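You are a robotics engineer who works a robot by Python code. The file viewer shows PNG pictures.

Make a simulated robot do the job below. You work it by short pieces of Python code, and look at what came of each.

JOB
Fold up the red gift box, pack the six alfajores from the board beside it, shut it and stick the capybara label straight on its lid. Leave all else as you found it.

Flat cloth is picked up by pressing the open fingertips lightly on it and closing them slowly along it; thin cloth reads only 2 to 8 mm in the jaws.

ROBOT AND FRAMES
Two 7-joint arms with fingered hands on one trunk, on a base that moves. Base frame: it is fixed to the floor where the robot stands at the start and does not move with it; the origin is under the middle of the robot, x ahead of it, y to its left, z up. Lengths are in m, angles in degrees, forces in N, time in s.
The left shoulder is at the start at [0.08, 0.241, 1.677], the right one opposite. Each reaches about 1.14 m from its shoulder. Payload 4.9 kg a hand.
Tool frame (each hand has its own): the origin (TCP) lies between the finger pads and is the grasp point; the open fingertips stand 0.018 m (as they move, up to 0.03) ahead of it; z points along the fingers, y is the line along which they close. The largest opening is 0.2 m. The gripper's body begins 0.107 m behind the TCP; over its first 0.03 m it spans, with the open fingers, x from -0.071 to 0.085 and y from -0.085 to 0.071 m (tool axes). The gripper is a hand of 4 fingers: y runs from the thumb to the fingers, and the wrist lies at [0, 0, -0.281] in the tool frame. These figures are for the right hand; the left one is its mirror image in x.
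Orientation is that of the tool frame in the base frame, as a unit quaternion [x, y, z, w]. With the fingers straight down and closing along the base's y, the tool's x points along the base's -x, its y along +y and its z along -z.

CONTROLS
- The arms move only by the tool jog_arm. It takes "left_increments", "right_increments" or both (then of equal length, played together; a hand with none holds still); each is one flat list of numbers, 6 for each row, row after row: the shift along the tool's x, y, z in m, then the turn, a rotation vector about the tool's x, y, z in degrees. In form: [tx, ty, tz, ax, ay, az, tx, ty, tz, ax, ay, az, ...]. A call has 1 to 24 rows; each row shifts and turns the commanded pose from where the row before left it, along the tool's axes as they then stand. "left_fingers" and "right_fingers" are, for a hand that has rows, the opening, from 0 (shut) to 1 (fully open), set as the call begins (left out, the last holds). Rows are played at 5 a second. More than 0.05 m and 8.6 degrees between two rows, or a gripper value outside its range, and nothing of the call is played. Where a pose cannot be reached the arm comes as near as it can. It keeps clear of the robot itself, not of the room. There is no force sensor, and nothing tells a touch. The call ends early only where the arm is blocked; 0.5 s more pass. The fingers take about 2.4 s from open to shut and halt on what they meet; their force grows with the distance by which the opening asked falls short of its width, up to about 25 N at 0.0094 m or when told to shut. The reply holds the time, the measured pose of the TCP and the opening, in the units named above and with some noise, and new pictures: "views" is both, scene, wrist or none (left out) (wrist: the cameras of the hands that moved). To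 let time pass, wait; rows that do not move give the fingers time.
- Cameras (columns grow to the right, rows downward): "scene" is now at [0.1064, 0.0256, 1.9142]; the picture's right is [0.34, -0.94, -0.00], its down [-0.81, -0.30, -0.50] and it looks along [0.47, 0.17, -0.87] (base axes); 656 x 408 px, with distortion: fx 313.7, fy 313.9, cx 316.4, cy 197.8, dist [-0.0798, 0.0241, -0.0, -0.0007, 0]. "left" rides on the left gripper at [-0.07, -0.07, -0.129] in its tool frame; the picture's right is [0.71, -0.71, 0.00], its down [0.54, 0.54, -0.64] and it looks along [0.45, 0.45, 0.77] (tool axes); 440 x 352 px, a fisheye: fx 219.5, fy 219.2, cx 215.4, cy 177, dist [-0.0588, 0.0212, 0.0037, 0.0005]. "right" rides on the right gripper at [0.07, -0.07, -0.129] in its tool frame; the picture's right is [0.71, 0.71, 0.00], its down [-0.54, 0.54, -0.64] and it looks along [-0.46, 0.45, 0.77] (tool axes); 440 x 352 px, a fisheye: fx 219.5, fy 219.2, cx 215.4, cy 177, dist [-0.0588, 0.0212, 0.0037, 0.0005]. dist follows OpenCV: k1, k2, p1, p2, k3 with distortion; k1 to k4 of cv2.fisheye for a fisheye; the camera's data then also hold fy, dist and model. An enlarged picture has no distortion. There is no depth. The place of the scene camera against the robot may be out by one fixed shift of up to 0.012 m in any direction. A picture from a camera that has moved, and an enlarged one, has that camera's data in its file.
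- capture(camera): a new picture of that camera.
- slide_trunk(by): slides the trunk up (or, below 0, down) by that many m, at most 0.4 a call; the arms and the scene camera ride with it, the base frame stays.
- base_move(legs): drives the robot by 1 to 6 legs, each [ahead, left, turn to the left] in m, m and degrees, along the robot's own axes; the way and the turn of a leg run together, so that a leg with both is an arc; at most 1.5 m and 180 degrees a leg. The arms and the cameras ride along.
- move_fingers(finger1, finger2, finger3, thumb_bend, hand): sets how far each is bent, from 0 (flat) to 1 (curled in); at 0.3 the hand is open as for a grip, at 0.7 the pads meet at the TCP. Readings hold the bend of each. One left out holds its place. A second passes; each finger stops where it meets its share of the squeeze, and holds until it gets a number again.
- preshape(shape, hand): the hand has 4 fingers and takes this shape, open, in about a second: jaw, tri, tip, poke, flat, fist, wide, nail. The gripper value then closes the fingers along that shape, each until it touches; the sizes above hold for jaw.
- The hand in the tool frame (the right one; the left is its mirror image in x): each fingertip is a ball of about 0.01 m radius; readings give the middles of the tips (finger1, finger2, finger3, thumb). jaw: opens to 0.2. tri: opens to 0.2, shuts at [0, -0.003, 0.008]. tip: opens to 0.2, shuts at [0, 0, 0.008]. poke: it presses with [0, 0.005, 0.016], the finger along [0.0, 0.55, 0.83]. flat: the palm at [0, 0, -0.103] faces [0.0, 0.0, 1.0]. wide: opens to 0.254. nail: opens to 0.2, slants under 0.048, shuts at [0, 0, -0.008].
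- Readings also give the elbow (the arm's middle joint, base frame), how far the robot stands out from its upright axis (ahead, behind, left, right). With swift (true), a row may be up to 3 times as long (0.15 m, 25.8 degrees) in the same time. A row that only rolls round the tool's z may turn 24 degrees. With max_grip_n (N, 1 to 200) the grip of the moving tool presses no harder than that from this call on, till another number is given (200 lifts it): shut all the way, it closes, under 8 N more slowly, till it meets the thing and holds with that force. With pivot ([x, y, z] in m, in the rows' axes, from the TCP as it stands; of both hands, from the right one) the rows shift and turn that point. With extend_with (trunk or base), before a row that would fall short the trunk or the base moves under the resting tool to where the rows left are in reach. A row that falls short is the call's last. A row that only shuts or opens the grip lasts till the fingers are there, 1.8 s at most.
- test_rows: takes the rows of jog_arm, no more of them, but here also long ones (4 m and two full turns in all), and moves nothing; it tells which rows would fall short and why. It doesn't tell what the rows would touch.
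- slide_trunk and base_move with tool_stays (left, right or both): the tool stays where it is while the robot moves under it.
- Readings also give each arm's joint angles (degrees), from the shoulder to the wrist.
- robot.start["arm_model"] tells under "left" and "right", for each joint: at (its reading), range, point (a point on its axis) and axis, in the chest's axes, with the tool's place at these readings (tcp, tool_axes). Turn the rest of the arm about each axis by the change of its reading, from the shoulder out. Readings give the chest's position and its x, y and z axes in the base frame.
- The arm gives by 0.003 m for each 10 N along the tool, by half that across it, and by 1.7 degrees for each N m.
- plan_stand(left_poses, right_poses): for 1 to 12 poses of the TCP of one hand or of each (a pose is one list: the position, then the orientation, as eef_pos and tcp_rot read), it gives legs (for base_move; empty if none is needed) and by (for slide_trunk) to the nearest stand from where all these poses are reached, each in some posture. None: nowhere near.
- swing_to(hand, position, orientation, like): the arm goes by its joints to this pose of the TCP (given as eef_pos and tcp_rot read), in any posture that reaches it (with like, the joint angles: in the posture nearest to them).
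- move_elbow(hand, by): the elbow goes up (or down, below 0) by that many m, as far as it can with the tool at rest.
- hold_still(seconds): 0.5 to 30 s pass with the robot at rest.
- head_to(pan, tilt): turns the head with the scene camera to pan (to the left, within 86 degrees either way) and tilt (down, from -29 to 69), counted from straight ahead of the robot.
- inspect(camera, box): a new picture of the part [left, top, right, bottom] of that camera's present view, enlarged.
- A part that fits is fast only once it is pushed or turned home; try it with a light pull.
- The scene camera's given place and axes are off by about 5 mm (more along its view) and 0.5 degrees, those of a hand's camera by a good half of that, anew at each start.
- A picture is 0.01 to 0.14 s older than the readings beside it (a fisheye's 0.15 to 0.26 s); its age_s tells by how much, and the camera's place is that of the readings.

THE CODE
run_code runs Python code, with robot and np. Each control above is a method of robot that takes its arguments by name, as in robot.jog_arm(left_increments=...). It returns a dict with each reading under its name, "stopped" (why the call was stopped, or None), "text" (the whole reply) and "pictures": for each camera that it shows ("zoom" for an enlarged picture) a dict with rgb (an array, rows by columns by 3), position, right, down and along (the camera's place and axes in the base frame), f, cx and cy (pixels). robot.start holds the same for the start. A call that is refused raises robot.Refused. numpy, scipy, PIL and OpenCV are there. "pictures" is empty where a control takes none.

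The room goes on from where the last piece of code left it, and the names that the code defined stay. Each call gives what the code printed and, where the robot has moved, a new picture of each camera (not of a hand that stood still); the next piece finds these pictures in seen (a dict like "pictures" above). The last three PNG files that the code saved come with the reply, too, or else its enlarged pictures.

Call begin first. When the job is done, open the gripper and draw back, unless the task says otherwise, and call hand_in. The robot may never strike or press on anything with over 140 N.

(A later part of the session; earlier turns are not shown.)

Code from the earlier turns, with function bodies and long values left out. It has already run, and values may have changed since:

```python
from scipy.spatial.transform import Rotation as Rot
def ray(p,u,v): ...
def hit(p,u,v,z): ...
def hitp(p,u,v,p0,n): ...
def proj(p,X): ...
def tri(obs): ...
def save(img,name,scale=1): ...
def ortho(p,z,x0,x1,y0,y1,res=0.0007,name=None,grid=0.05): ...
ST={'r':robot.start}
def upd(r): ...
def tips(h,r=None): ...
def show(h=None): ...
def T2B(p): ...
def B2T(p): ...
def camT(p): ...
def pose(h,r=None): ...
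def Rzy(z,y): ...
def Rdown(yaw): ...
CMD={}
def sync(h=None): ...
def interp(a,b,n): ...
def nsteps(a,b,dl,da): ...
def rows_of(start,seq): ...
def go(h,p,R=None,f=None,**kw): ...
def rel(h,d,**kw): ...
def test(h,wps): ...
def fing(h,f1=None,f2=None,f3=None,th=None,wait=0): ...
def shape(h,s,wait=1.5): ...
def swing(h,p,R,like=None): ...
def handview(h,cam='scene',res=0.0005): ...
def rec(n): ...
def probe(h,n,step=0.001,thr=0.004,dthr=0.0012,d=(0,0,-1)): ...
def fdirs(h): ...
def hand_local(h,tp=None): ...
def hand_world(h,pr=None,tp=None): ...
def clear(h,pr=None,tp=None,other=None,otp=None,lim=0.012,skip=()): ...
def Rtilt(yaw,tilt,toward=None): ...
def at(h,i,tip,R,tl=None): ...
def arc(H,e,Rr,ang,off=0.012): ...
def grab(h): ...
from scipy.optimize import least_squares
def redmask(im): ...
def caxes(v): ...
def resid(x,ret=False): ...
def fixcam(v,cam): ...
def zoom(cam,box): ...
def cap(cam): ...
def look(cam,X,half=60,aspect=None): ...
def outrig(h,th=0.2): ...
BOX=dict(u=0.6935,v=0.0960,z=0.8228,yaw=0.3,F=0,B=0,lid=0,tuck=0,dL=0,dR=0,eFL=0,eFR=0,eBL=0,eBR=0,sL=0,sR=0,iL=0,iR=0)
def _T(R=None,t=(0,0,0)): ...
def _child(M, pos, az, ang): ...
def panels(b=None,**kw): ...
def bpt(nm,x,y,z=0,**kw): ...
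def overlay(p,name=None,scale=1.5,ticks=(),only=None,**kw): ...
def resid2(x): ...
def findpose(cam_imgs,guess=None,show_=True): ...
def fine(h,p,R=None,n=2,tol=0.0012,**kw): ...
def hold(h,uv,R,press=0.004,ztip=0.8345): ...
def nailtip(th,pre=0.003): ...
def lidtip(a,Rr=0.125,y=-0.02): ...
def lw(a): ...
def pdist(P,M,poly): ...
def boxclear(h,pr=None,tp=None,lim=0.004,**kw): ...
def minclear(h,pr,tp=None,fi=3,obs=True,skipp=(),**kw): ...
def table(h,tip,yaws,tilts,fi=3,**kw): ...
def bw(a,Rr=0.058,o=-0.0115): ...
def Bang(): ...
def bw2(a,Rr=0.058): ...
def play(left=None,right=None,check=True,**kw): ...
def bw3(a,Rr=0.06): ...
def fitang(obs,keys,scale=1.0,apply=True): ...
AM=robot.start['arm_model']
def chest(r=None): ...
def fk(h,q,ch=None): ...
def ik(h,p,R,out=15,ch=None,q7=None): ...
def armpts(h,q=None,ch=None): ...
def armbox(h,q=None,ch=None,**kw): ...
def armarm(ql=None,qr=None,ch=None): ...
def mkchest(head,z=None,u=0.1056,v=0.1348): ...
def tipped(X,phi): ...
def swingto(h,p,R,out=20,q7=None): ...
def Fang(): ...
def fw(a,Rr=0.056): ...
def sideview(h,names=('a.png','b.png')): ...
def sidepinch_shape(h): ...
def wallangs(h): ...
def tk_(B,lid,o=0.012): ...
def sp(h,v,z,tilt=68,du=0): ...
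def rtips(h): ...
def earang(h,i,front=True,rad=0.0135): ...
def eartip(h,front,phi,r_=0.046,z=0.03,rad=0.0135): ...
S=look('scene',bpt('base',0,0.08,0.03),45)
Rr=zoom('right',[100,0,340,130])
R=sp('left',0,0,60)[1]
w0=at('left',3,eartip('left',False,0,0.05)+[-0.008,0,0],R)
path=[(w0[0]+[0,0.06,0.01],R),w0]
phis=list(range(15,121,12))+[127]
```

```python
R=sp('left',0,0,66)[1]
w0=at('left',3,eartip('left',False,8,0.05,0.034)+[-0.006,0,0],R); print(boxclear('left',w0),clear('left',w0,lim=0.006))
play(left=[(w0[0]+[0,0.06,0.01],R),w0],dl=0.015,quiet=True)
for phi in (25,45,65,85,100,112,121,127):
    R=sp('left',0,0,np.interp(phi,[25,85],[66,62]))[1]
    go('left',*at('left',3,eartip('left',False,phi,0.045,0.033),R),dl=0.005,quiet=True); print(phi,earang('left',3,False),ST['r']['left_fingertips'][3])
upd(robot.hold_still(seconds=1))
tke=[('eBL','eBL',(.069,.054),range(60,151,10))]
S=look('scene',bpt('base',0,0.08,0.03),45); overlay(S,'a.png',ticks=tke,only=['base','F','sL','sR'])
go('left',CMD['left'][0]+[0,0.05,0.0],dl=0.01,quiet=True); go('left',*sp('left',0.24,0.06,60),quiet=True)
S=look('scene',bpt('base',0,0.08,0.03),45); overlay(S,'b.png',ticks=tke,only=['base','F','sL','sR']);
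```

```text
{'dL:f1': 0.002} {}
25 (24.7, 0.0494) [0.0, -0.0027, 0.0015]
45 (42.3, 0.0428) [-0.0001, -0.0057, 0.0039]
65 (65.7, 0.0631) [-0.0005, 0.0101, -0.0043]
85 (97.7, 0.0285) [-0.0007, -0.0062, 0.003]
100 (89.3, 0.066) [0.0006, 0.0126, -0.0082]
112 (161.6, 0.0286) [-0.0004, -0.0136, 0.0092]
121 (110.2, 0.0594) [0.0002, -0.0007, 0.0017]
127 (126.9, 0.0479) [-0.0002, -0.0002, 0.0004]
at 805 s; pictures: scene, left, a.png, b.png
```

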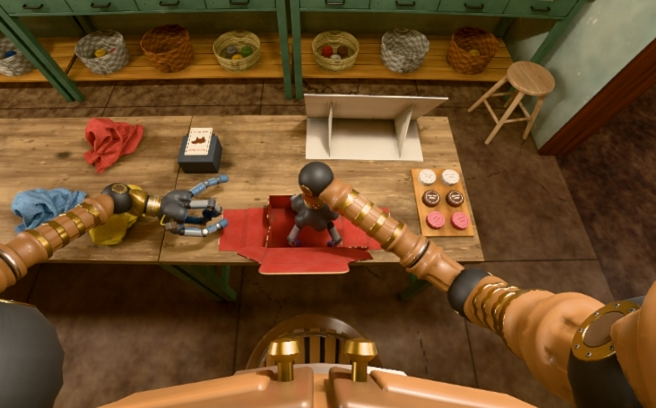

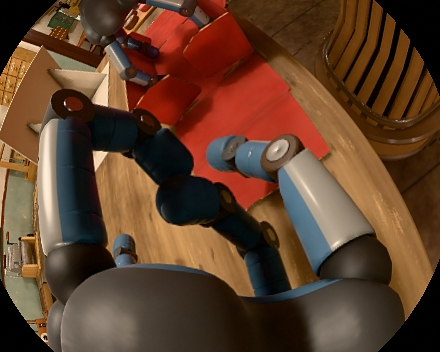

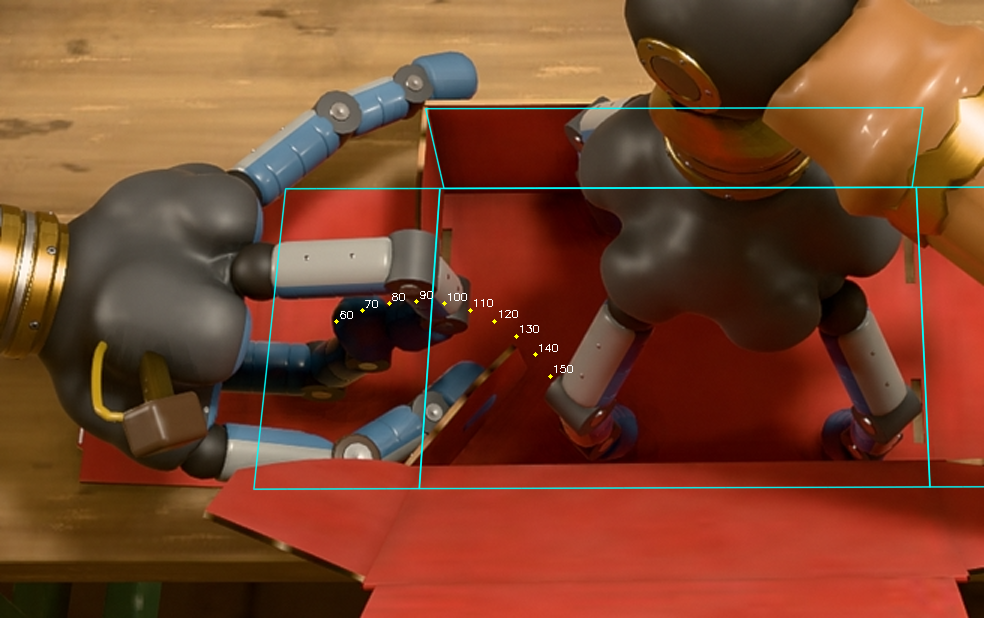

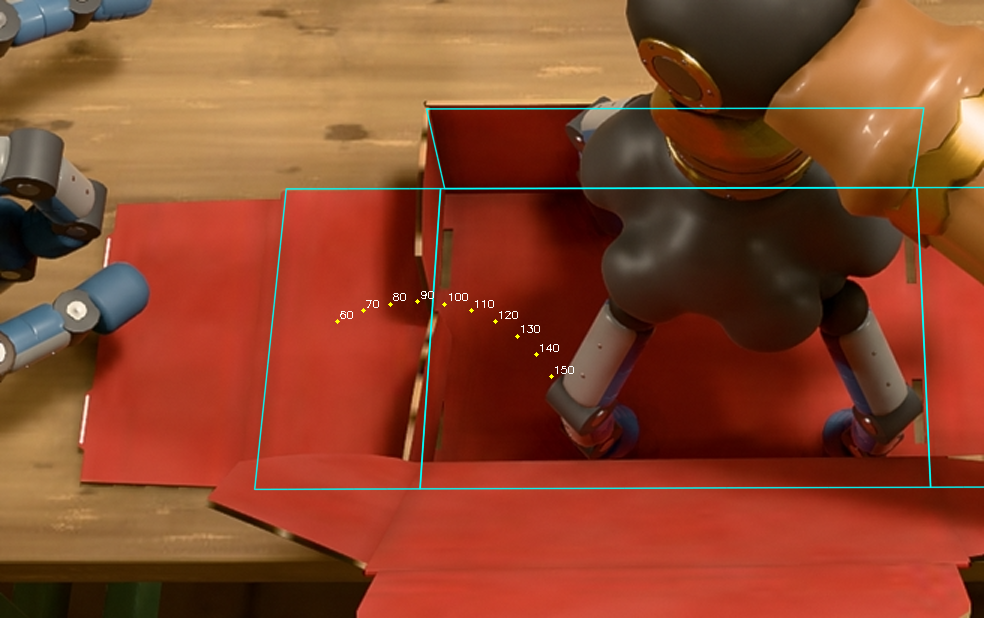

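```python
import inspect as _i
BOX['eBL']=96; BOX['lid']=-30
p=cap('scene'); save(p['rgb'],'a.png',2)
pl=cap('left'); pr_=cap('right')
save(np.hstack([pl['rgb'],pr_['rgb']]),'b.png',1.5)
z=look('scene',[0.585,0.167,0.85],half=85)
overlay(z,'c.png')
show()
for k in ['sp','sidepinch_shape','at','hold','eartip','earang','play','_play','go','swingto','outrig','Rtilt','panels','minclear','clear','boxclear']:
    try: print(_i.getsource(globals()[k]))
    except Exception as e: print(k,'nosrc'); 
```

```text
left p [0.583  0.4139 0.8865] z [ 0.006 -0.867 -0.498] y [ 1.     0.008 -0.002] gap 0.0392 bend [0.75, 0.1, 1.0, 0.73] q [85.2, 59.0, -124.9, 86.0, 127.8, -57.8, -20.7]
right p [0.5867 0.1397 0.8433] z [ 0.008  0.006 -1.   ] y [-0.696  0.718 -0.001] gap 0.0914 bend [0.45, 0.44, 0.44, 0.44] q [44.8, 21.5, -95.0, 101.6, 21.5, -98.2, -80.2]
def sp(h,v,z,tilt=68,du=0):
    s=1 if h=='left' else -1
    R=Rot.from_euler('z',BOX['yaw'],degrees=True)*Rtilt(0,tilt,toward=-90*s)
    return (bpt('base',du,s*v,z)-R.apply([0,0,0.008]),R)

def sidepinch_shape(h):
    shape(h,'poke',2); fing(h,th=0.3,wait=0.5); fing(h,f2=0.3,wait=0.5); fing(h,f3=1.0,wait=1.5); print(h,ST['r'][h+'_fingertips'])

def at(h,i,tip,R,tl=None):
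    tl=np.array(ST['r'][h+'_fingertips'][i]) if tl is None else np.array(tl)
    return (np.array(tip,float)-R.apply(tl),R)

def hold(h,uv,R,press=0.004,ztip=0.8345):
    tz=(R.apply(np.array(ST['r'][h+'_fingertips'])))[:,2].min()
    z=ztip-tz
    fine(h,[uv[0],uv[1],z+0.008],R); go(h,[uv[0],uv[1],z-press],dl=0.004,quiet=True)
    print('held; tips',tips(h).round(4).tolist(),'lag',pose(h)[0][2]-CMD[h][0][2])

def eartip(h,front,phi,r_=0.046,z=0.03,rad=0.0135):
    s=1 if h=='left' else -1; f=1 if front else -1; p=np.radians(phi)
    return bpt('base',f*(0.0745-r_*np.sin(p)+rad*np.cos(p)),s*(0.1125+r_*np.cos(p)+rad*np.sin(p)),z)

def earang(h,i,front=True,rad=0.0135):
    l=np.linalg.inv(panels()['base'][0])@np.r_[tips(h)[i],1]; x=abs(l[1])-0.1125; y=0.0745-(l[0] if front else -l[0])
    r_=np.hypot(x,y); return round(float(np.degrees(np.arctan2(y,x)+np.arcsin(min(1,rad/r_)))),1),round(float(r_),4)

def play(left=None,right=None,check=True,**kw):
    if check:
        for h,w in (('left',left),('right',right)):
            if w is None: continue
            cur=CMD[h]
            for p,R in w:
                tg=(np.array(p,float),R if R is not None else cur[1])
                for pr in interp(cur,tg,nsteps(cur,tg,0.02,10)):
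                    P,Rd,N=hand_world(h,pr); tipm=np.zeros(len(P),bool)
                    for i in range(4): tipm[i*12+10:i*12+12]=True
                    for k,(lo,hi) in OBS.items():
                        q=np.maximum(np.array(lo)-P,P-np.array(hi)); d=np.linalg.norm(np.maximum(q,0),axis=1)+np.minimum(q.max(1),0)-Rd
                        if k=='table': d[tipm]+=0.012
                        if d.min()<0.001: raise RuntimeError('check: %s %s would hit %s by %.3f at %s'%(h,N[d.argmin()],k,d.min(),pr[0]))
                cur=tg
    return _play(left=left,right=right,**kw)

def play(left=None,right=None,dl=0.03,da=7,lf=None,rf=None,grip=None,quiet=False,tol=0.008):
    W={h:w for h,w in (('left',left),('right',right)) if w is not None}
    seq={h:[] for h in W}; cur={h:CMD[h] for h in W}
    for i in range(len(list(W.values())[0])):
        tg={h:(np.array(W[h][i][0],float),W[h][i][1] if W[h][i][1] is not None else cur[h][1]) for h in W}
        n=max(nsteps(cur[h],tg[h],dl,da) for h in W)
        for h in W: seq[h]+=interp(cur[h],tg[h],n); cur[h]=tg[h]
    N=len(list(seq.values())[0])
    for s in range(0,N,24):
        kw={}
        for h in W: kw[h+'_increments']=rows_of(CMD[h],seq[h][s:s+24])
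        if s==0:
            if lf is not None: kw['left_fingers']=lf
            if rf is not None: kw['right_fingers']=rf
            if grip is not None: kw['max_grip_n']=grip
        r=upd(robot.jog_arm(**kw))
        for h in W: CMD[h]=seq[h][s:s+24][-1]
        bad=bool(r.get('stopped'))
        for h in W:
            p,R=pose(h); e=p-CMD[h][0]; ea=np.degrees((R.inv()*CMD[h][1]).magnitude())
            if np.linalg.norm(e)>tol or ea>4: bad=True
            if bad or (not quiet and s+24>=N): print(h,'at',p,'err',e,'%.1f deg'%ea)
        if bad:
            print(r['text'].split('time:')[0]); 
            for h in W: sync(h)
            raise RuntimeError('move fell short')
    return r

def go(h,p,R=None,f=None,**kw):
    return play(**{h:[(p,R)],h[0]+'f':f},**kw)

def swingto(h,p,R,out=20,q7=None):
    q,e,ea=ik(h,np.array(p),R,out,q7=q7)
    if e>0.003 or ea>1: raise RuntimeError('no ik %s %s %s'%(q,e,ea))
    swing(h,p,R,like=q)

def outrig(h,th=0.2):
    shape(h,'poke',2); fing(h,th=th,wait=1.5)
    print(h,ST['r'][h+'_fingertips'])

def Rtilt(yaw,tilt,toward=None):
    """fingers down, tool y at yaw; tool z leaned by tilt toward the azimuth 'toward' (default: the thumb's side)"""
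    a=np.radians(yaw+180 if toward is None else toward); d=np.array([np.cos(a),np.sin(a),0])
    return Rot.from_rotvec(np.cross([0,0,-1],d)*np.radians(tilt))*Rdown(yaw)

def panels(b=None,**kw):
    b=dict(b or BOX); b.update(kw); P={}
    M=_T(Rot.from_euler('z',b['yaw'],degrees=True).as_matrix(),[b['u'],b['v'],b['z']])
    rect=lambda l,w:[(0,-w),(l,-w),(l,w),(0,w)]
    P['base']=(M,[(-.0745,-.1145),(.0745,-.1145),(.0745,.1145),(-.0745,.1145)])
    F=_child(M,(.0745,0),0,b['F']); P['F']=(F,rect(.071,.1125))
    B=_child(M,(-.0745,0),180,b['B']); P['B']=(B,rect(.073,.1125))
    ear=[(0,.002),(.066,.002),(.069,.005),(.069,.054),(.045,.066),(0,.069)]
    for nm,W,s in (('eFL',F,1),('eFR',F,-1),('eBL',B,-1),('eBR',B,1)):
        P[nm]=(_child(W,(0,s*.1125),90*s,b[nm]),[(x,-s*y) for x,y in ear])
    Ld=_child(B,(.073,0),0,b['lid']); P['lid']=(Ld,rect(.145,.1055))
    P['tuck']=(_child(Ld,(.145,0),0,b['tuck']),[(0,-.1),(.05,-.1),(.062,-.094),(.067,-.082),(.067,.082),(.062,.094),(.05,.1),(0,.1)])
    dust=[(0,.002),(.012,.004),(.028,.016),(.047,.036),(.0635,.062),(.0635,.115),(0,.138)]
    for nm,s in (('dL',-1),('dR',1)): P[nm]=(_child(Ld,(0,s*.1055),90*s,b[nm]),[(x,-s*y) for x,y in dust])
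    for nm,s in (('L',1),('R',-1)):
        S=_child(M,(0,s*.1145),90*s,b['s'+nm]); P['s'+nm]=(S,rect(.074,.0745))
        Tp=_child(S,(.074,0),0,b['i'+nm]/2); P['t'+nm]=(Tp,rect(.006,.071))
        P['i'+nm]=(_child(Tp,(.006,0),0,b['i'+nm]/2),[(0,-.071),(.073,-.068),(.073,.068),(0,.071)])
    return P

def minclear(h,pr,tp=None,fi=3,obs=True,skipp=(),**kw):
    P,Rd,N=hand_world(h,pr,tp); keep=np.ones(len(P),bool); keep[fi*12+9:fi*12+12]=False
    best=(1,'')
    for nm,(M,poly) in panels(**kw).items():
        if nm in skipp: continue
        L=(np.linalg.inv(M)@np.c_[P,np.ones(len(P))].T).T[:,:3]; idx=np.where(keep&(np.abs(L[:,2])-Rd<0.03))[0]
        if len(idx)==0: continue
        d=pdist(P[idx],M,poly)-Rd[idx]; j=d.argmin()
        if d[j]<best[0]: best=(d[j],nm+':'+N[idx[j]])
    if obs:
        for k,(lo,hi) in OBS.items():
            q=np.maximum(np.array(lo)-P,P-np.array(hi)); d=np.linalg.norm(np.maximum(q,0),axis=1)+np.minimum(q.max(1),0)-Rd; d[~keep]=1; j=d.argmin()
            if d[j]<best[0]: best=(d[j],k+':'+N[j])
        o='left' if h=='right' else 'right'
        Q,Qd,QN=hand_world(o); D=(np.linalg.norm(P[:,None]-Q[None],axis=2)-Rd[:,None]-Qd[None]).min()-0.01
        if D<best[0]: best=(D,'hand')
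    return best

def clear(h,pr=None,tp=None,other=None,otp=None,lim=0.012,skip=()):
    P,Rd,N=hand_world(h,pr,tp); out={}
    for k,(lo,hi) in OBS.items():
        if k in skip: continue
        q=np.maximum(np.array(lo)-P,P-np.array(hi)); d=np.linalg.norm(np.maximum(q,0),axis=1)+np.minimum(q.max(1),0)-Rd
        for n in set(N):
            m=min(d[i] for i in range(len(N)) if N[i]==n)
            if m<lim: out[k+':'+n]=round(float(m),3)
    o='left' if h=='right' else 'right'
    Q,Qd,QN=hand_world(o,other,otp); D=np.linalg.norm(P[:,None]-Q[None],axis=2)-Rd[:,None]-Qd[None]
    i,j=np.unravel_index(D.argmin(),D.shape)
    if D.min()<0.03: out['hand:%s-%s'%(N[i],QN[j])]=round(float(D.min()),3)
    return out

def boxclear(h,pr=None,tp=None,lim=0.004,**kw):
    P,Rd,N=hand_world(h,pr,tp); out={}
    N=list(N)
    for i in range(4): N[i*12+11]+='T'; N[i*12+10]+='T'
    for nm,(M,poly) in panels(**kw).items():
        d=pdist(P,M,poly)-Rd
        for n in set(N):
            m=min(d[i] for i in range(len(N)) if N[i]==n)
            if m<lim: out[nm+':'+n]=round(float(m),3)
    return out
at 805 s; pictures: a.png, b.png, c.png
```

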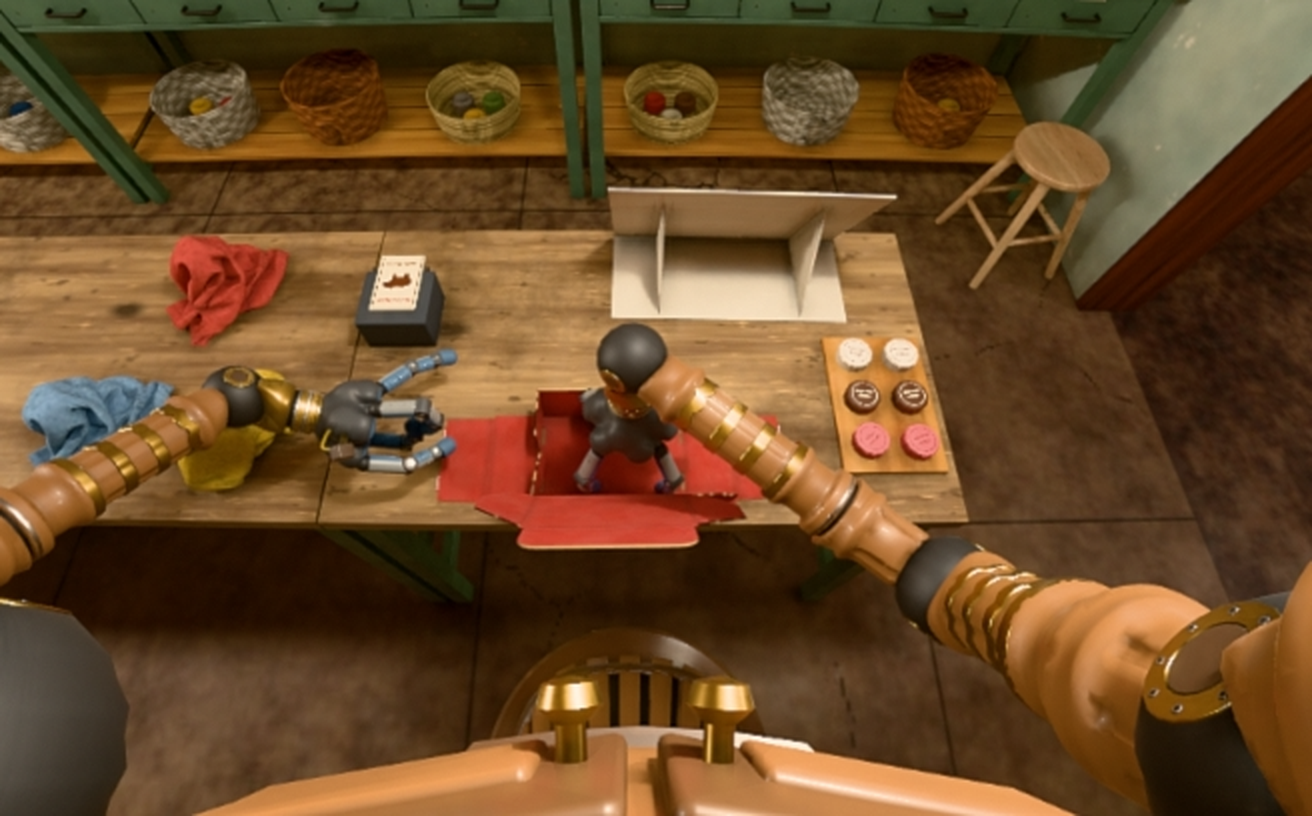

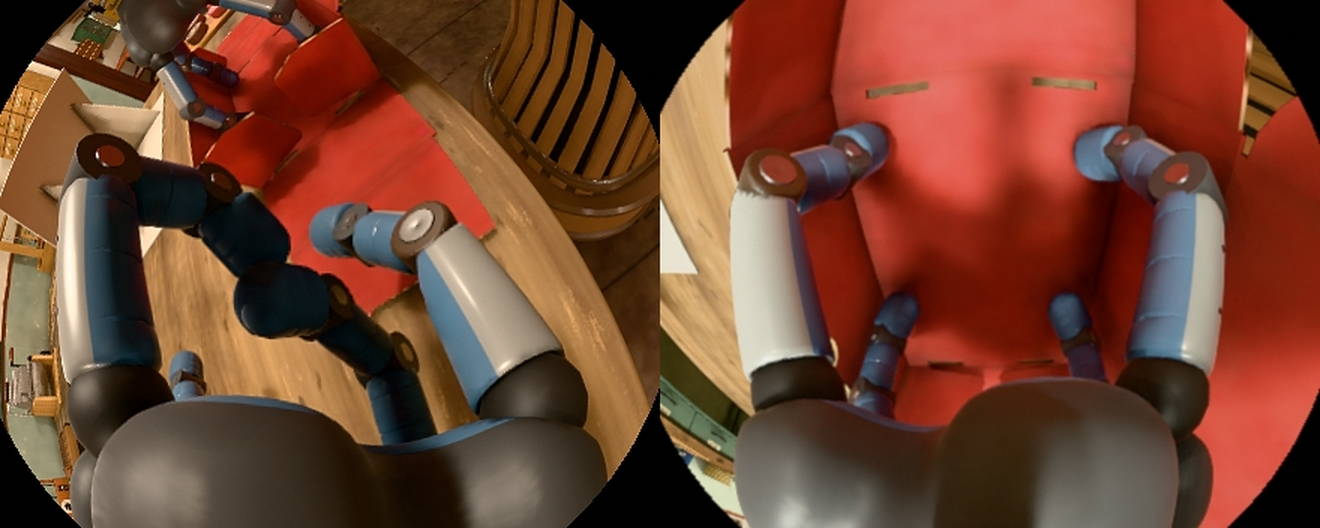

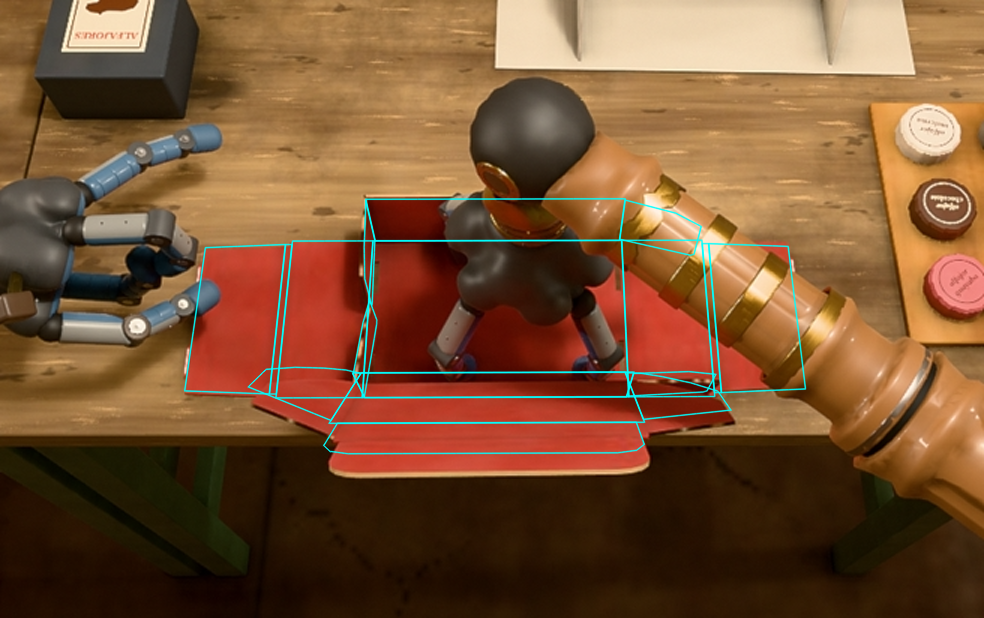

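```python
S=look('scene',bpt('base',0,0,0.03),62); Rr=cap('right')
findpose([look('right',bpt('base',0,0,0),150)])
overlay(S,'a.png',ticks=[('tuck','lid',(.067,0.0),range(-50,1,5))])
cL=bpt('base',0,0.028,0)
for z in (0.83,0.93,0.96):
    q,e,ea=ik('left',np.array([cL[0],cL[1],z]),Rdown(-134),out=35); print(z,q.round(0),round(e,4),round(ea,1),armbox('left',q))
for v in (0.24,0.16,0.1):
    p_,R_=sp('right',v,0.035,60); q,e,ea=ik('right',p_,R_,out=40); print(v,q.round(0),round(e,4),round(ea,1),armbox('right',q))
```

```text
box [0.5847 0.1669] yaw 1.02 3 res 0.0017
0.83 [-105.   -8.   74.  103.    7. -101. -101.] 0.0006 0.2 (0.001, 'tuck')
0.93 [-105.   -2.   79.  116.    2. -113. -107.] 0.0038 2.3 (0.023, 'tuck')
0.96 [-105.   -7.   77.  120.    8. -113. -102.] 0.0091 5.5 (0.047, 'tuck')
0.24 [-82. -26.  79.  84.  86. -87. -10.] 0.0 0.0 (0.231, 'iR')
0.16 [-82. -26.  70.  88.  86. -78.  -5.] 0.0 0.0 (0.174, 'iR')
0.1 [-86. -26.  66.  91.  86. -71.  -0.] 0.0 0.0 (0.142, 'iR')
at 805 s; pictures: a.png
```

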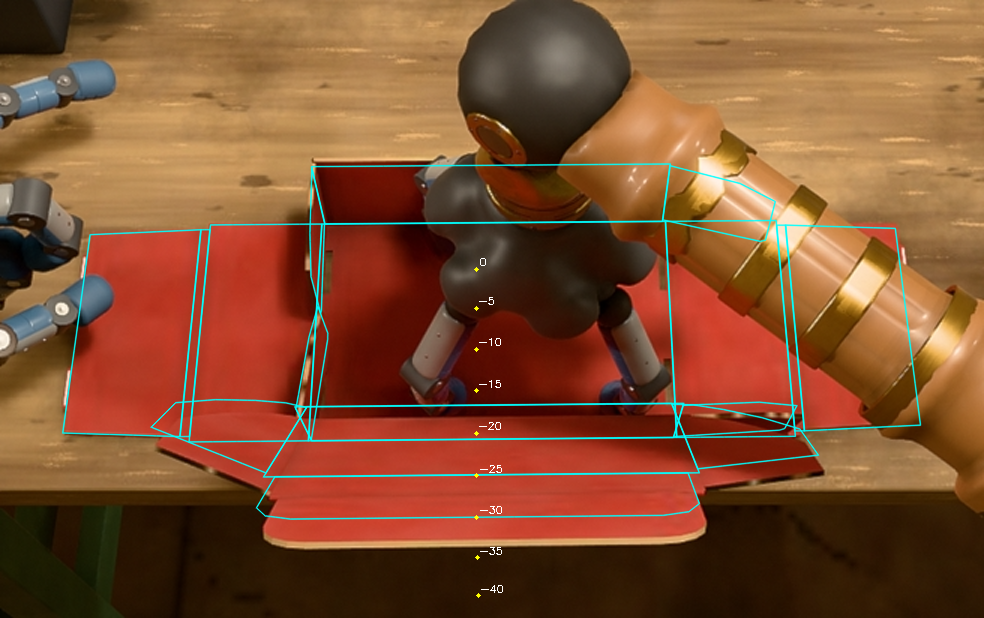

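```python
def swivel(h,q=None,ch=None):
    q=ST['r'][h+'_joint angles'] if q is None else q; s=1 if h=='left' else -1
    P,M,pts,_=fk(h,q,ch); n=pts[5]-pts[1]; n/=np.linalg.norm(n); e=pts[3]-pts[1]; e-=n*(e@n); e/=np.linalg.norm(e)
    dn=np.array([0,0,-1.]); dn-=n*(dn@n); dn/=np.linalg.norm(dn); side=s*np.cross(n,dn)
    return np.degrees(np.arctan2(e@side,e@dn))
def ik(h,p,R,out=15,ch=None,q7=None,q0=None):
    rg=np.array(AM[h]['range']); Rm=R.as_matrix(); s=1 if h=='left' else -1
    def f(q):
        P,M,pts,_=fk(h,q,ch); n=pts[5]-pts[1]; n/=np.linalg.norm(n); e=pts[3]-pts[1]; e-=n*(e@n); e/=np.linalg.norm(e)
        dn=np.array([0,0,-1.]); dn-=n*(dn@n); dn/=np.linalg.norm(dn); side=s*np.cross(n,dn)
        sw=np.degrees(np.arctan2(e@side,e@dn))
        return np.r_[(P-p)*100,Rot.from_matrix(M@Rm.T).as_rotvec()*20,(sw-out)*0.02]
    best=None
    if q0 is not None: G=[list(np.clip(q0,rg[:,0]+3,rg[:,1]-3))]
    else:
        G=[]
        for g in ([0,10,0,90,0,-90,0],[40,25,-80,100,25,-95,0],[60,40,-100,90,100,-60,0]):
            for a7 in ((q7,) if q7 is not None else (-110,0,110)): G.append(g[:6]+[a7])
    for g in G:
        so=least_squares(f,g,bounds=(rg[:,0]+2,rg[:,1]-2),x_scale=30,max_nfev=60)
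        c=so.cost+1e-6*(so.x[0]**2+so.x[2]**2+so.x[4]**2)+(0.05 if so.x[1]<0 and so.x[0]<-40 else 0)
        if best is None or c<best[0]: best=(c,so)
    so=best[1]; return so.x,np.linalg.norm(so.fun[:3])/100,np.degrees(np.linalg.norm(so.fun[3:6])/20)
print(swivel('left'),swivel('right'))
BOX['B']=83; BOX['lid']=-27
print(armbox('right'))
for z in (0.83,0.93,0.96):
    q,e,ea=ik('left',np.array([cL[0],cL[1],z]),Rdown(-134),out=35); print(z,q.round(0),round(e,4),round(ea,1),armbox('left',q))
for v in (0.24,0.16,0.1):
    p_,R_=sp('right',v,0.035,60); q,e,ea=ik('right',p_,R_,out=40); print(v,q.round(0),round(e,4),round(ea,1),armbox('right',q))
```

```text
92.40303964195019 28.639168275347792
(0.067, 'tuck')
0.83 [  57.   26. -105.  103.   25.  -96.  -81.] 0.0 0.0 (0.063, 'dL')
0.93 [  52.   29.  -98.  114.   30. -108.  -78.] 0.0 0.0 (0.112, 'tuck')
0.96 [  50.   29.  -94.  117.   32. -111.  -76.] 0.0 0.0 (0.125, 'tuck')
0.24 [  98.   26. -101.   84.   86.  -87.  -10.] 0.0 0.0 (0.231, 'iR')
0.16 [  98.   26. -110.   88.   86.  -78.   -5.] 0.0 0.0 (0.174, 'iR')
0.1 [  94.   26. -114.   91.   86.  -71.   -0.] 0.0 0.0 (0.142, 'iR')
at 805 s; pictures: none, as the robot has not moved
```

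```python
rel('right',[0,0,0.012],dl=0.003,tol=0.02)
fing('right',0.56,0.56,0.56,0.56,wait=1.0)
sync('right')
p0,R0=CMD['right']
w=[(np.array([p0[0]+0.01,p0[1],0.94]),R0),(np.array([0.62,-0.06,0.95]),R0)]
test('right',w)
```

```text
right at [0.5846 0.14   0.8501] err [ 0.001  -0.0007  0.0005] 0.2 deg
every row is in reach
right fingertips at the last pose, as now bent (base frame): [[0.569, -0.171, 0.942], [0.579, -0.108, 0.942], [0.642, -0.118, 0.942], [0.632, -0.181, 0.942]]
at 809 s; pictures: scene, right
```

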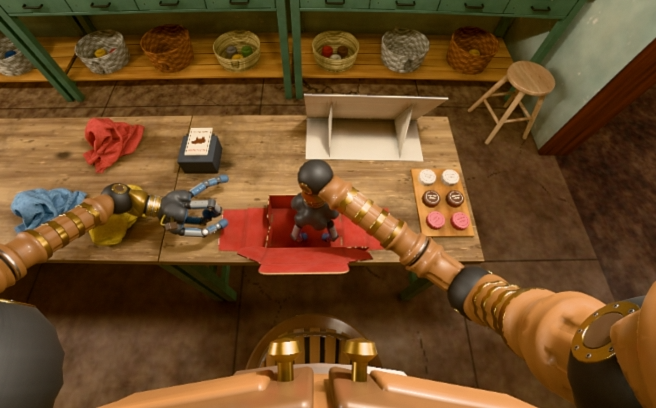

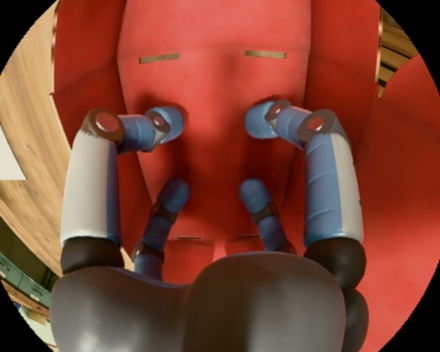

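```python
play(right=w,dl=0.02)
print(armbox('right'))
go('left',[0.60,0.42,0.97],dl=0.03)
shape('left','jaw',2); fing('left',0.56,0.56,0.56,0.56,wait=1.0)
show()
sidepinch_shape('right')
S=look('scene',bpt('base',0,0,0.03),62); findpose([S]); overlay(S,'a.png')
```

```text
right at [ 0.6186 -0.0583  0.9487] err [-0.0014  0.0017 -0.0013] 0.2 deg
(0.242, 'dR')
left at [0.5984 0.4185 0.9716] err [-0.0016 -0.0015  0.0016] 0.5 deg
left p [0.5985 0.4185 0.9714] z [ 0.006 -0.864 -0.504] y [ 1.     0.009 -0.003] gap 0.049 bend [0.56, 0.56, 0.56, 0.56] q [85.9, 66.2, -121.7, 95.5, 129.4, -57.1, -13.3]
right p [ 0.6186 -0.0584  0.9489] z [-0.003  0.001 -1.   ] y [-0.698  0.716  0.003] gap 0.0484 bend [0.56, 0.56, 0.56, 0.56] q [66.5, 44.3, -104.1, 117.2, 43.5, -100.0, -82.1]
right [[0.0337, -0.0001, -0.0393], [-0.0002, 0.0811, 0.0079], [0.014, 0.0001, -0.0409], [0.0, -0.1163, 0.0081]]
box [0.5863 0.1663] yaw 0.27 4 res 0.0104
at 829 s; pictures: scene, right, left, a.png
```

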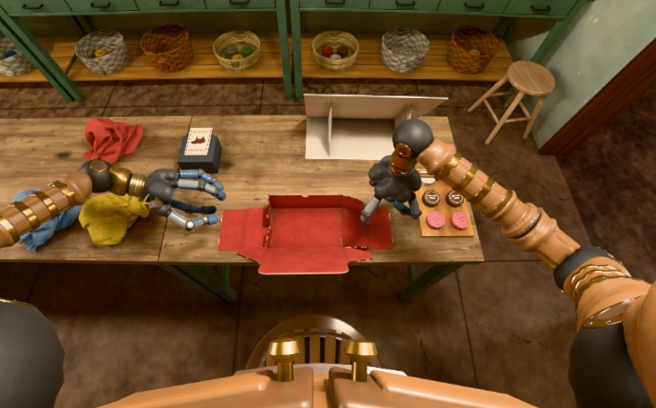

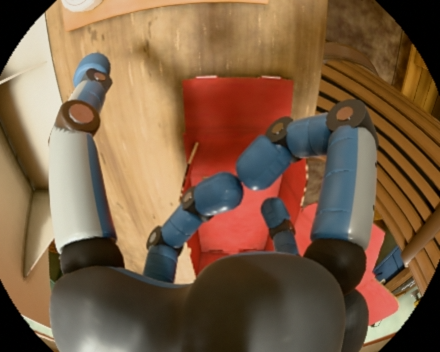

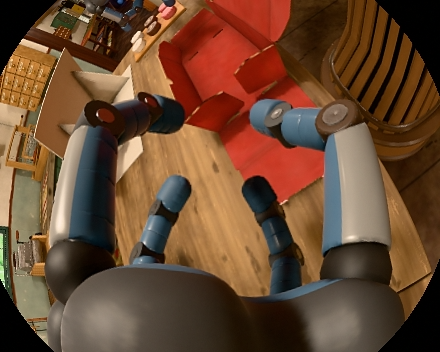

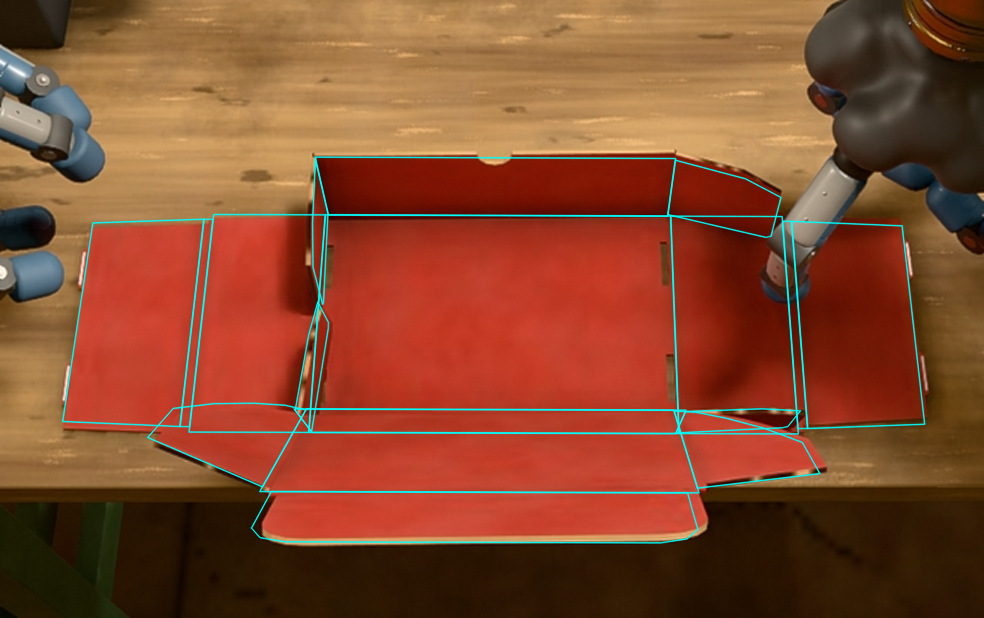

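```python
BOX.update(u=0.585,v=0.1665,yaw=0.9,F=82)
RB=Rdown(-135+BOX['yaw'])
cL=bpt('base',0,0.028,0)
w=[(np.array([0.63,0.38,0.96]),Rdown(-20)),(np.array([0.63,0.36,0.96]),RB),(np.array([cL[0]+0.008,cL[1],0.95]),RB),(np.array([cL[0],cL[1],0.85]),RB)]
test('left',w)
for x in w: print(boxclear('left',x,lim=0.01),clear('left',x))
```

```text
every row is in reach
left fingertips at the last pose, as now bent (base frame): [[0.578, 0.147, 0.843], [0.57, 0.084, 0.842], [0.634, 0.076, 0.843], [0.641, 0.139, 0.843]]
{} {}
{} {}
{} {}
{'base:f1T': 0.009, 'base:thT': 0.009, 'base:f2T': 0.009} {'table:f1': 0.01, 'table:f2': 0.01, 'table:f3': 0.011, 'table:th': 0.01}
at 829 s; pictures: scene
```

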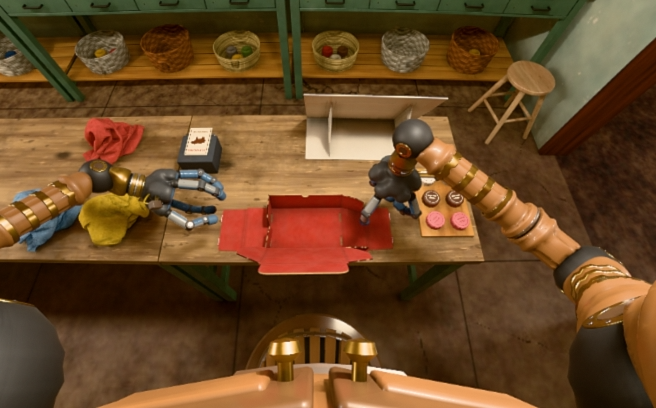

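```python
cL=bpt('base',0,0.024,0)
play(left=w[:2],dl=0.03,da=8)
print(swivel('left'),armbox('left'))
play(left=[(np.array([cL[0]+0.008,cL[1],0.95]),RB)],dl=0.03)
print(swivel('left'),armbox('left'))
fine('left',[cL[0],cL[1],0.852],RB,dl=0.02)
print(swivel('left'),armbox('left'))
fing('left',0.44,0.44,0.44,0.44,wait=1.0)
show('left'); print(tips('left'))
```

```text
left at [0.6312 0.3586 0.9617] err [ 0.0012 -0.0014  0.0017] 0.4 deg
117.36970308327639 (0.25, 'dL')
left at [0.5917 0.189  0.9511] err [-0.0009 -0.0015  0.0011] 0.5 deg
105.19057177180937 (0.207, 'tuck')
left fine err [ 0.0025 -0.0012  0.    ]
104.37344729244029 (0.147, 'lid')
left p [0.5871 0.1893 0.8519] z [-0.002  0.007 -1.   ] y [-0.693 -0.721 -0.004] gap 0.0911 bend [0.44, 0.44, 0.44, 0.44] q [25.8, 74.1, -130.5, 106.1, 59.1, -58.8, -38.5]
[[0.5331 0.2414 0.844 ]
 [0.5353 0.1352 0.8426]
 [0.6404 0.1373 0.8439]
 [0.6388 0.2433 0.8438]]
at 841 s; pictures: scene, left
```

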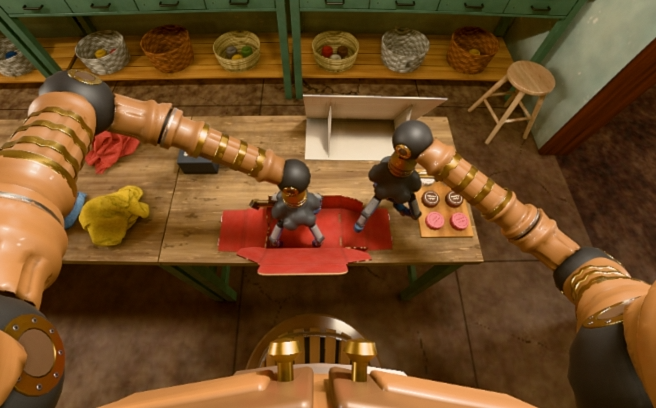

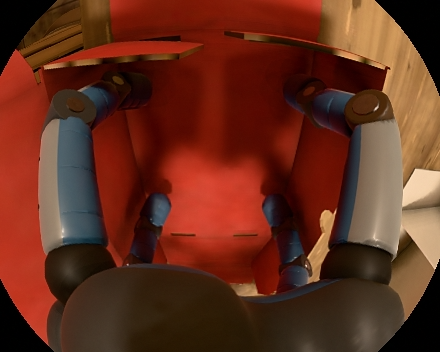

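```python
go('left',[cL[0]-0.001,cL[1],0.837],dl=0.004,tol=0.012)
print(tips('left'))
fing('right',f2=0.1,th=0.72,wait=1.5); print(ST['r']['right_fingertips'])
pS,RS=sp('right',0.24,0.10,60)
w=[(np.array([0.62,-0.06,0.96]),Rdown(60)),(np.array([0.61,-0.06,0.96]),Rdown(0)),(pS+[0,0,0.03],RS),sp('right',0.24,0.06,60)]
test('right',w)
for x in w: print(boxclear('right',x,lim=0.01),clear('right',x))
```

```text
left at [0.585  0.189  0.8424] err [ 0.0014 -0.0015  0.0054] 0.5 deg
[[0.5307 0.2403 0.8341]
 [0.5328 0.1359 0.8345]
 [0.6384 0.1377 0.8345]
 [0.6371 0.2426 0.8335]]
[[0.0354, -0.0006, -0.0388], [-0.0007, 0.1388, -0.009], [0.0268, -0.0001, -0.0566], [-0.0001, -0.0036, 0.0036]]
every row is in reach
right fingertips at the last pose, as now bent (base frame): [[0.57, -0.176, 0.934], [0.709, -0.185, 0.889], [0.567, -0.196, 0.935], [0.569, -0.156, 0.882]]
{} {}
{} {}
{} {}
{} {}
at 846 s; pictures: scene, right, left
```

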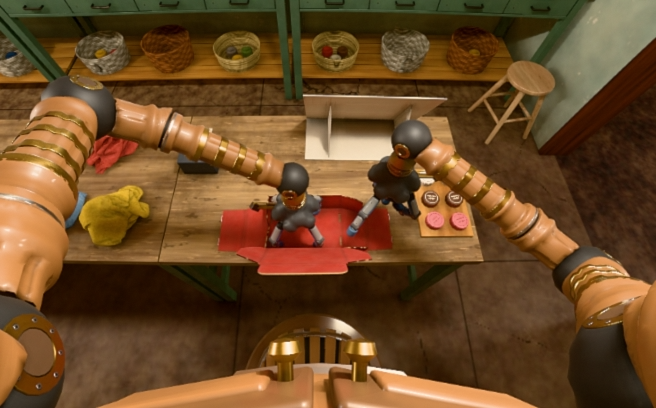

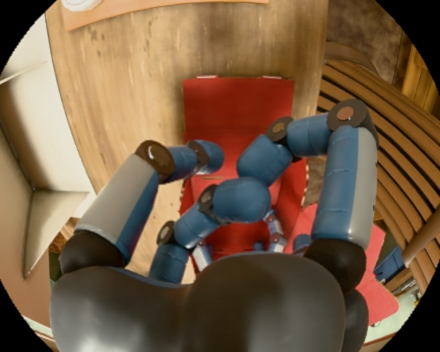

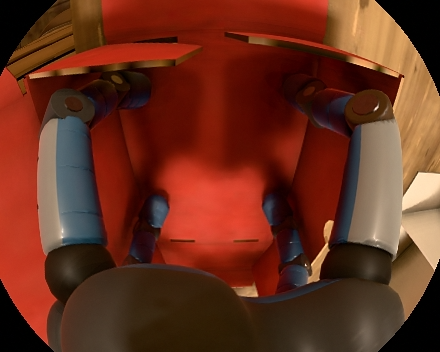

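```python
play(right=w,dl=0.03,da=8)
show('right'); print(swivel('right'))
L=look('right',bpt('base',0,-0.12,0.04),110); S=look('scene',bpt('base',0,0,0.03),62)
overlay(L,'a.png',2.0); overlay(S,'b.png')
```

```text
right at [ 0.5895 -0.0808  0.8837] err [ 0.0006 -0.0004 -0.0013] 0.4 deg
right p [ 0.5895 -0.0808  0.8837] z [-0.01   0.868 -0.496] y [1.    0.012 0.   ] gap 0.04 bend [0.75, 0.1, 1.0, 0.72] q [98.7, 31.2, -106.1, 88.1, 91.3, -82.1, -7.1]
46.814475885241144
at 852 s; pictures: scene, right, a.png, b.png
```

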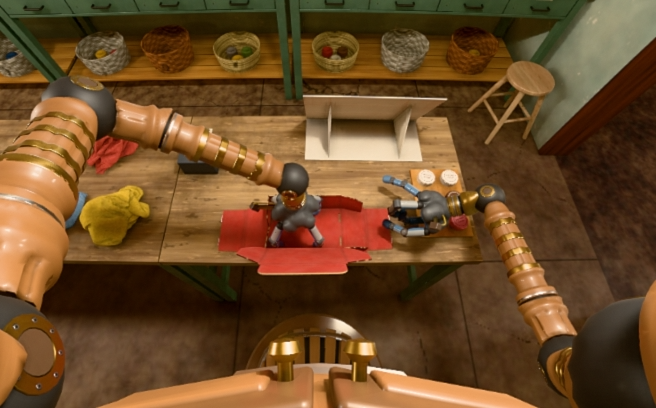

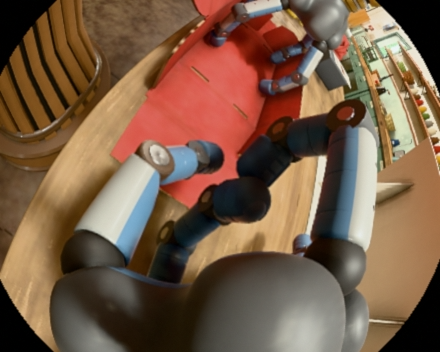

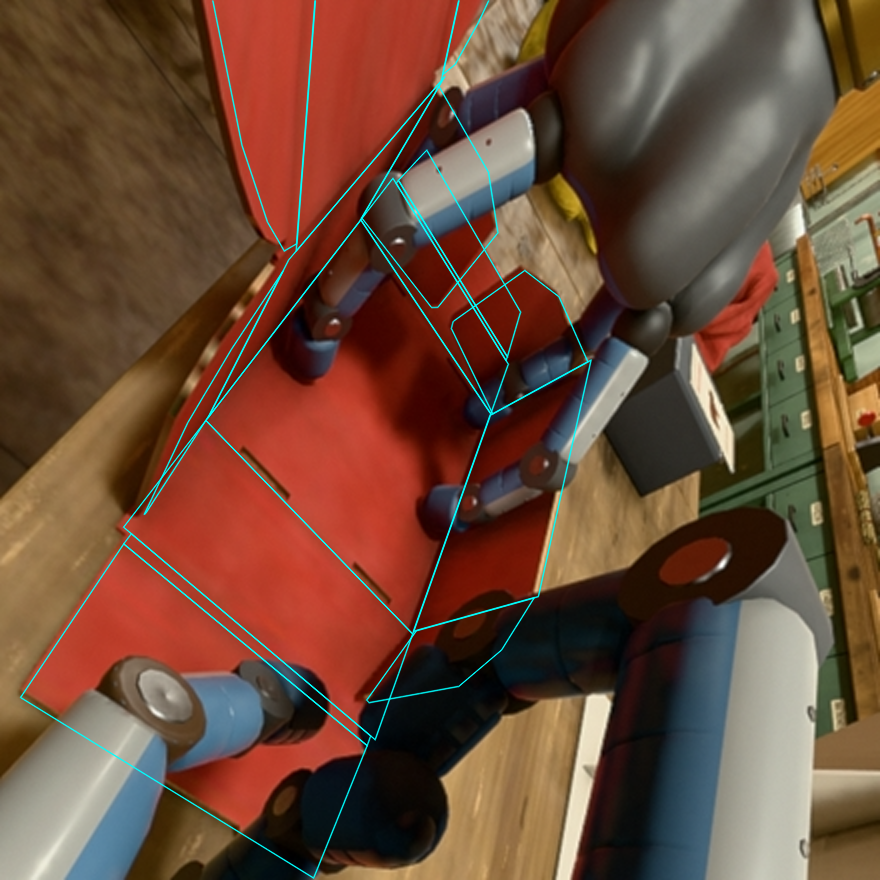

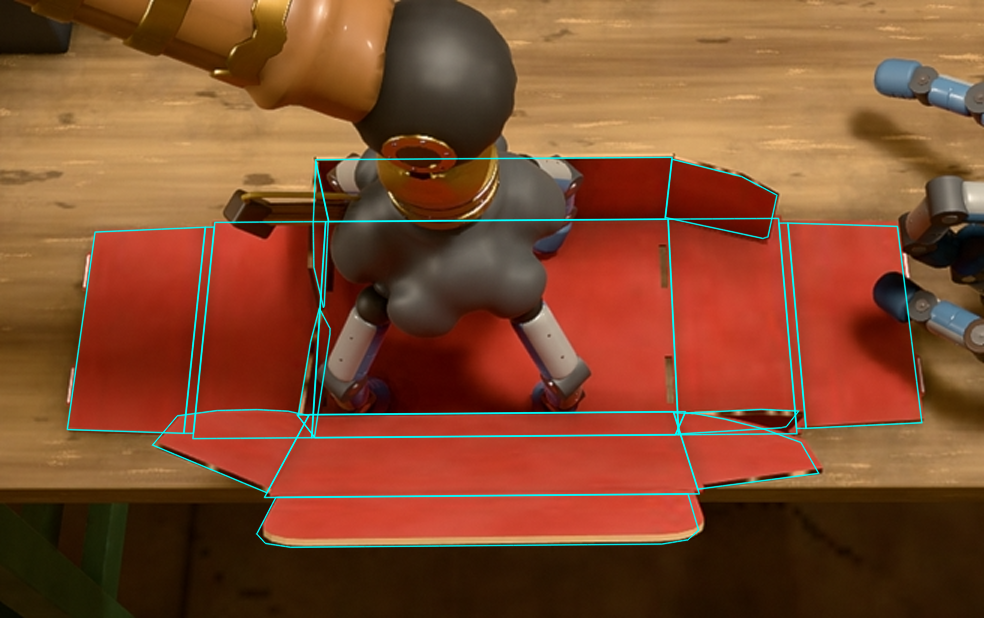

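```python
fing('right',f2=0.55,wait=1.5); TP=np.array(ST['r']['right_fingertips']); print(TP)
RS=sp('right',0.24,0.06,60)[1]
for phi in (0,20,40,60,80,100,115,128):
    pr=at('right',1,eartip('right',True,phi,0.045,0.032),RS)
    print(phi,boxclear('right',pr,lim=0.006,eFR=max(phi,15)),clear('right',pr))
```

```text
[[ 0.0354 -0.0006 -0.0388]
 [ 0.0001  0.0485  0.0084]
 [ 0.0268 -0.0001 -0.0566]
 [-0.0001 -0.0036  0.0036]]
0 {} {}
20 {'eFR:f2T': -0.002} {}
40 {'eFR:f2T': -0.001} {}
60 {'eFR:f2T': -0.0} {}
80 {'eFR:f2T': 0.001} {}
100 {'eFR:f2T': 0.003, 'eBR:th': 0.006} {}
115 {'eFR:f2T': 0.004, 'eBR:th': 0.005} {}
128 {'eFR:f2T': 0.005} {}
at 855 s; pictures: scene
```

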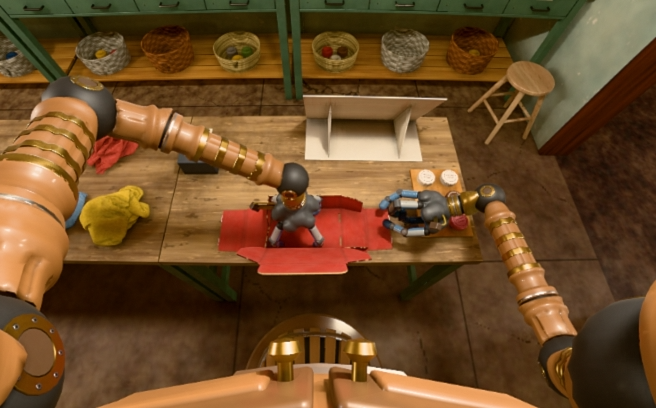

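```python
TL=TP[1].copy()
def ew(phi,front=True,r_=0.045,z=0.032,i=1): return at('right',i,eartip('right',front,phi,r_,z),RS,tl=TL)
p0=ew(0)
play(right=[(p0[0]+[0,-0.06,0.01],RS),p0],dl=0.02)
for phi in (30,60,80,100):
    cur=phi
    play(right=[ew(a) for a in np.arange(phi-20,phi+1,10)],dl=0.008,tol=0.015,quiet=True)
    print(phi,earang('right',1,True),ST['r']['right_bend'],(pose('right')[0]-CMD['right'][0]).round(4))
S=look('scene',bpt('base',0,0,0.03),62); overlay(S,'b.png',eFR=100)
```

```text
right at [0.627  0.003  0.8552] err [-0.      0.0007 -0.0019] 0.3 deg
30 (31.8, 0.0478) [0.75, 0.55, 1.0, 0.72] [-0.0008  0.0001 -0.0017]
60 (62.2, 0.0478) [0.75, 0.55, 1.0, 0.72] [-0.0006  0.0004 -0.0015]
80 (78.5, 0.0455) [0.75, 0.54, 1.0, 0.72] [ 0.0016 -0.0004  0.0003]
100 (94.4, 0.0552) [0.75, 0.58, 1.0, 0.72] [-0.0006  0.0012  0.0006]
at 865 s; pictures: scene, right, b.png
```

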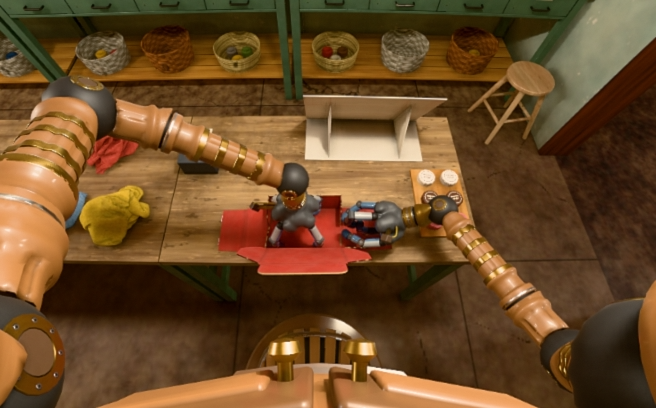

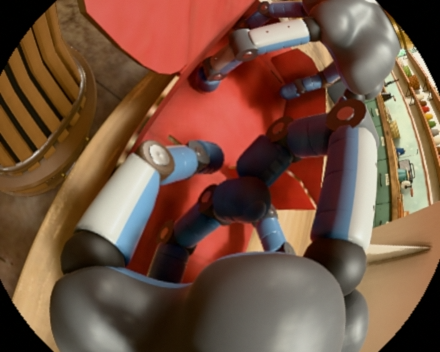

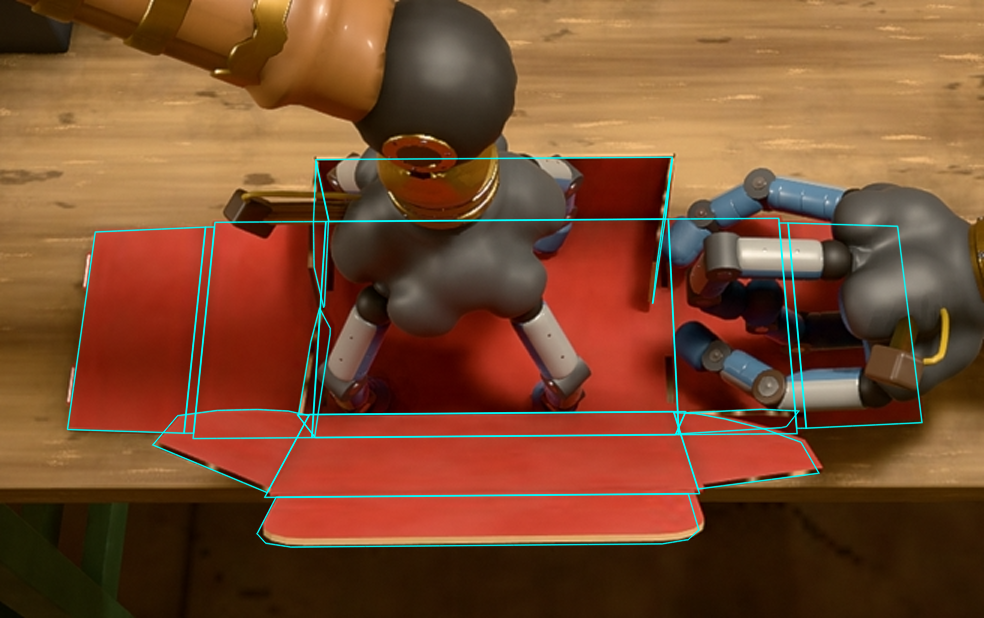

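```python
for phi in (112,122,130):
    play(right=[ew(phi,r_=0.041)],dl=0.005,tol=0.015,quiet=True)
    print(phi,earang('right',1,True),ST['r']['right_bend'],(pose('right')[0]-CMD['right'][0]).round(4))
S=look('scene',bpt('base',0,-0.07,0.03),45); overlay(S,'b.png',eFR=125,ticks=[('eFR','eFR',(.069,.054),range(90,141,10))])
```

```text
112 (110.6, 0.0481) [0.75, 0.56, 1.0, 0.72] [-0.0006  0.0003 -0.0013]
122 (118.8, 0.0481) [0.75, 0.57, 1.0, 0.72] [ 0.0005 -0.0002 -0.0005]
130 (124.9, 0.0497) [0.75, 0.58, 1.0, 0.72] [0.0007 0.0008 0.0003]
at 870 s; pictures: scene, right, b.png
```

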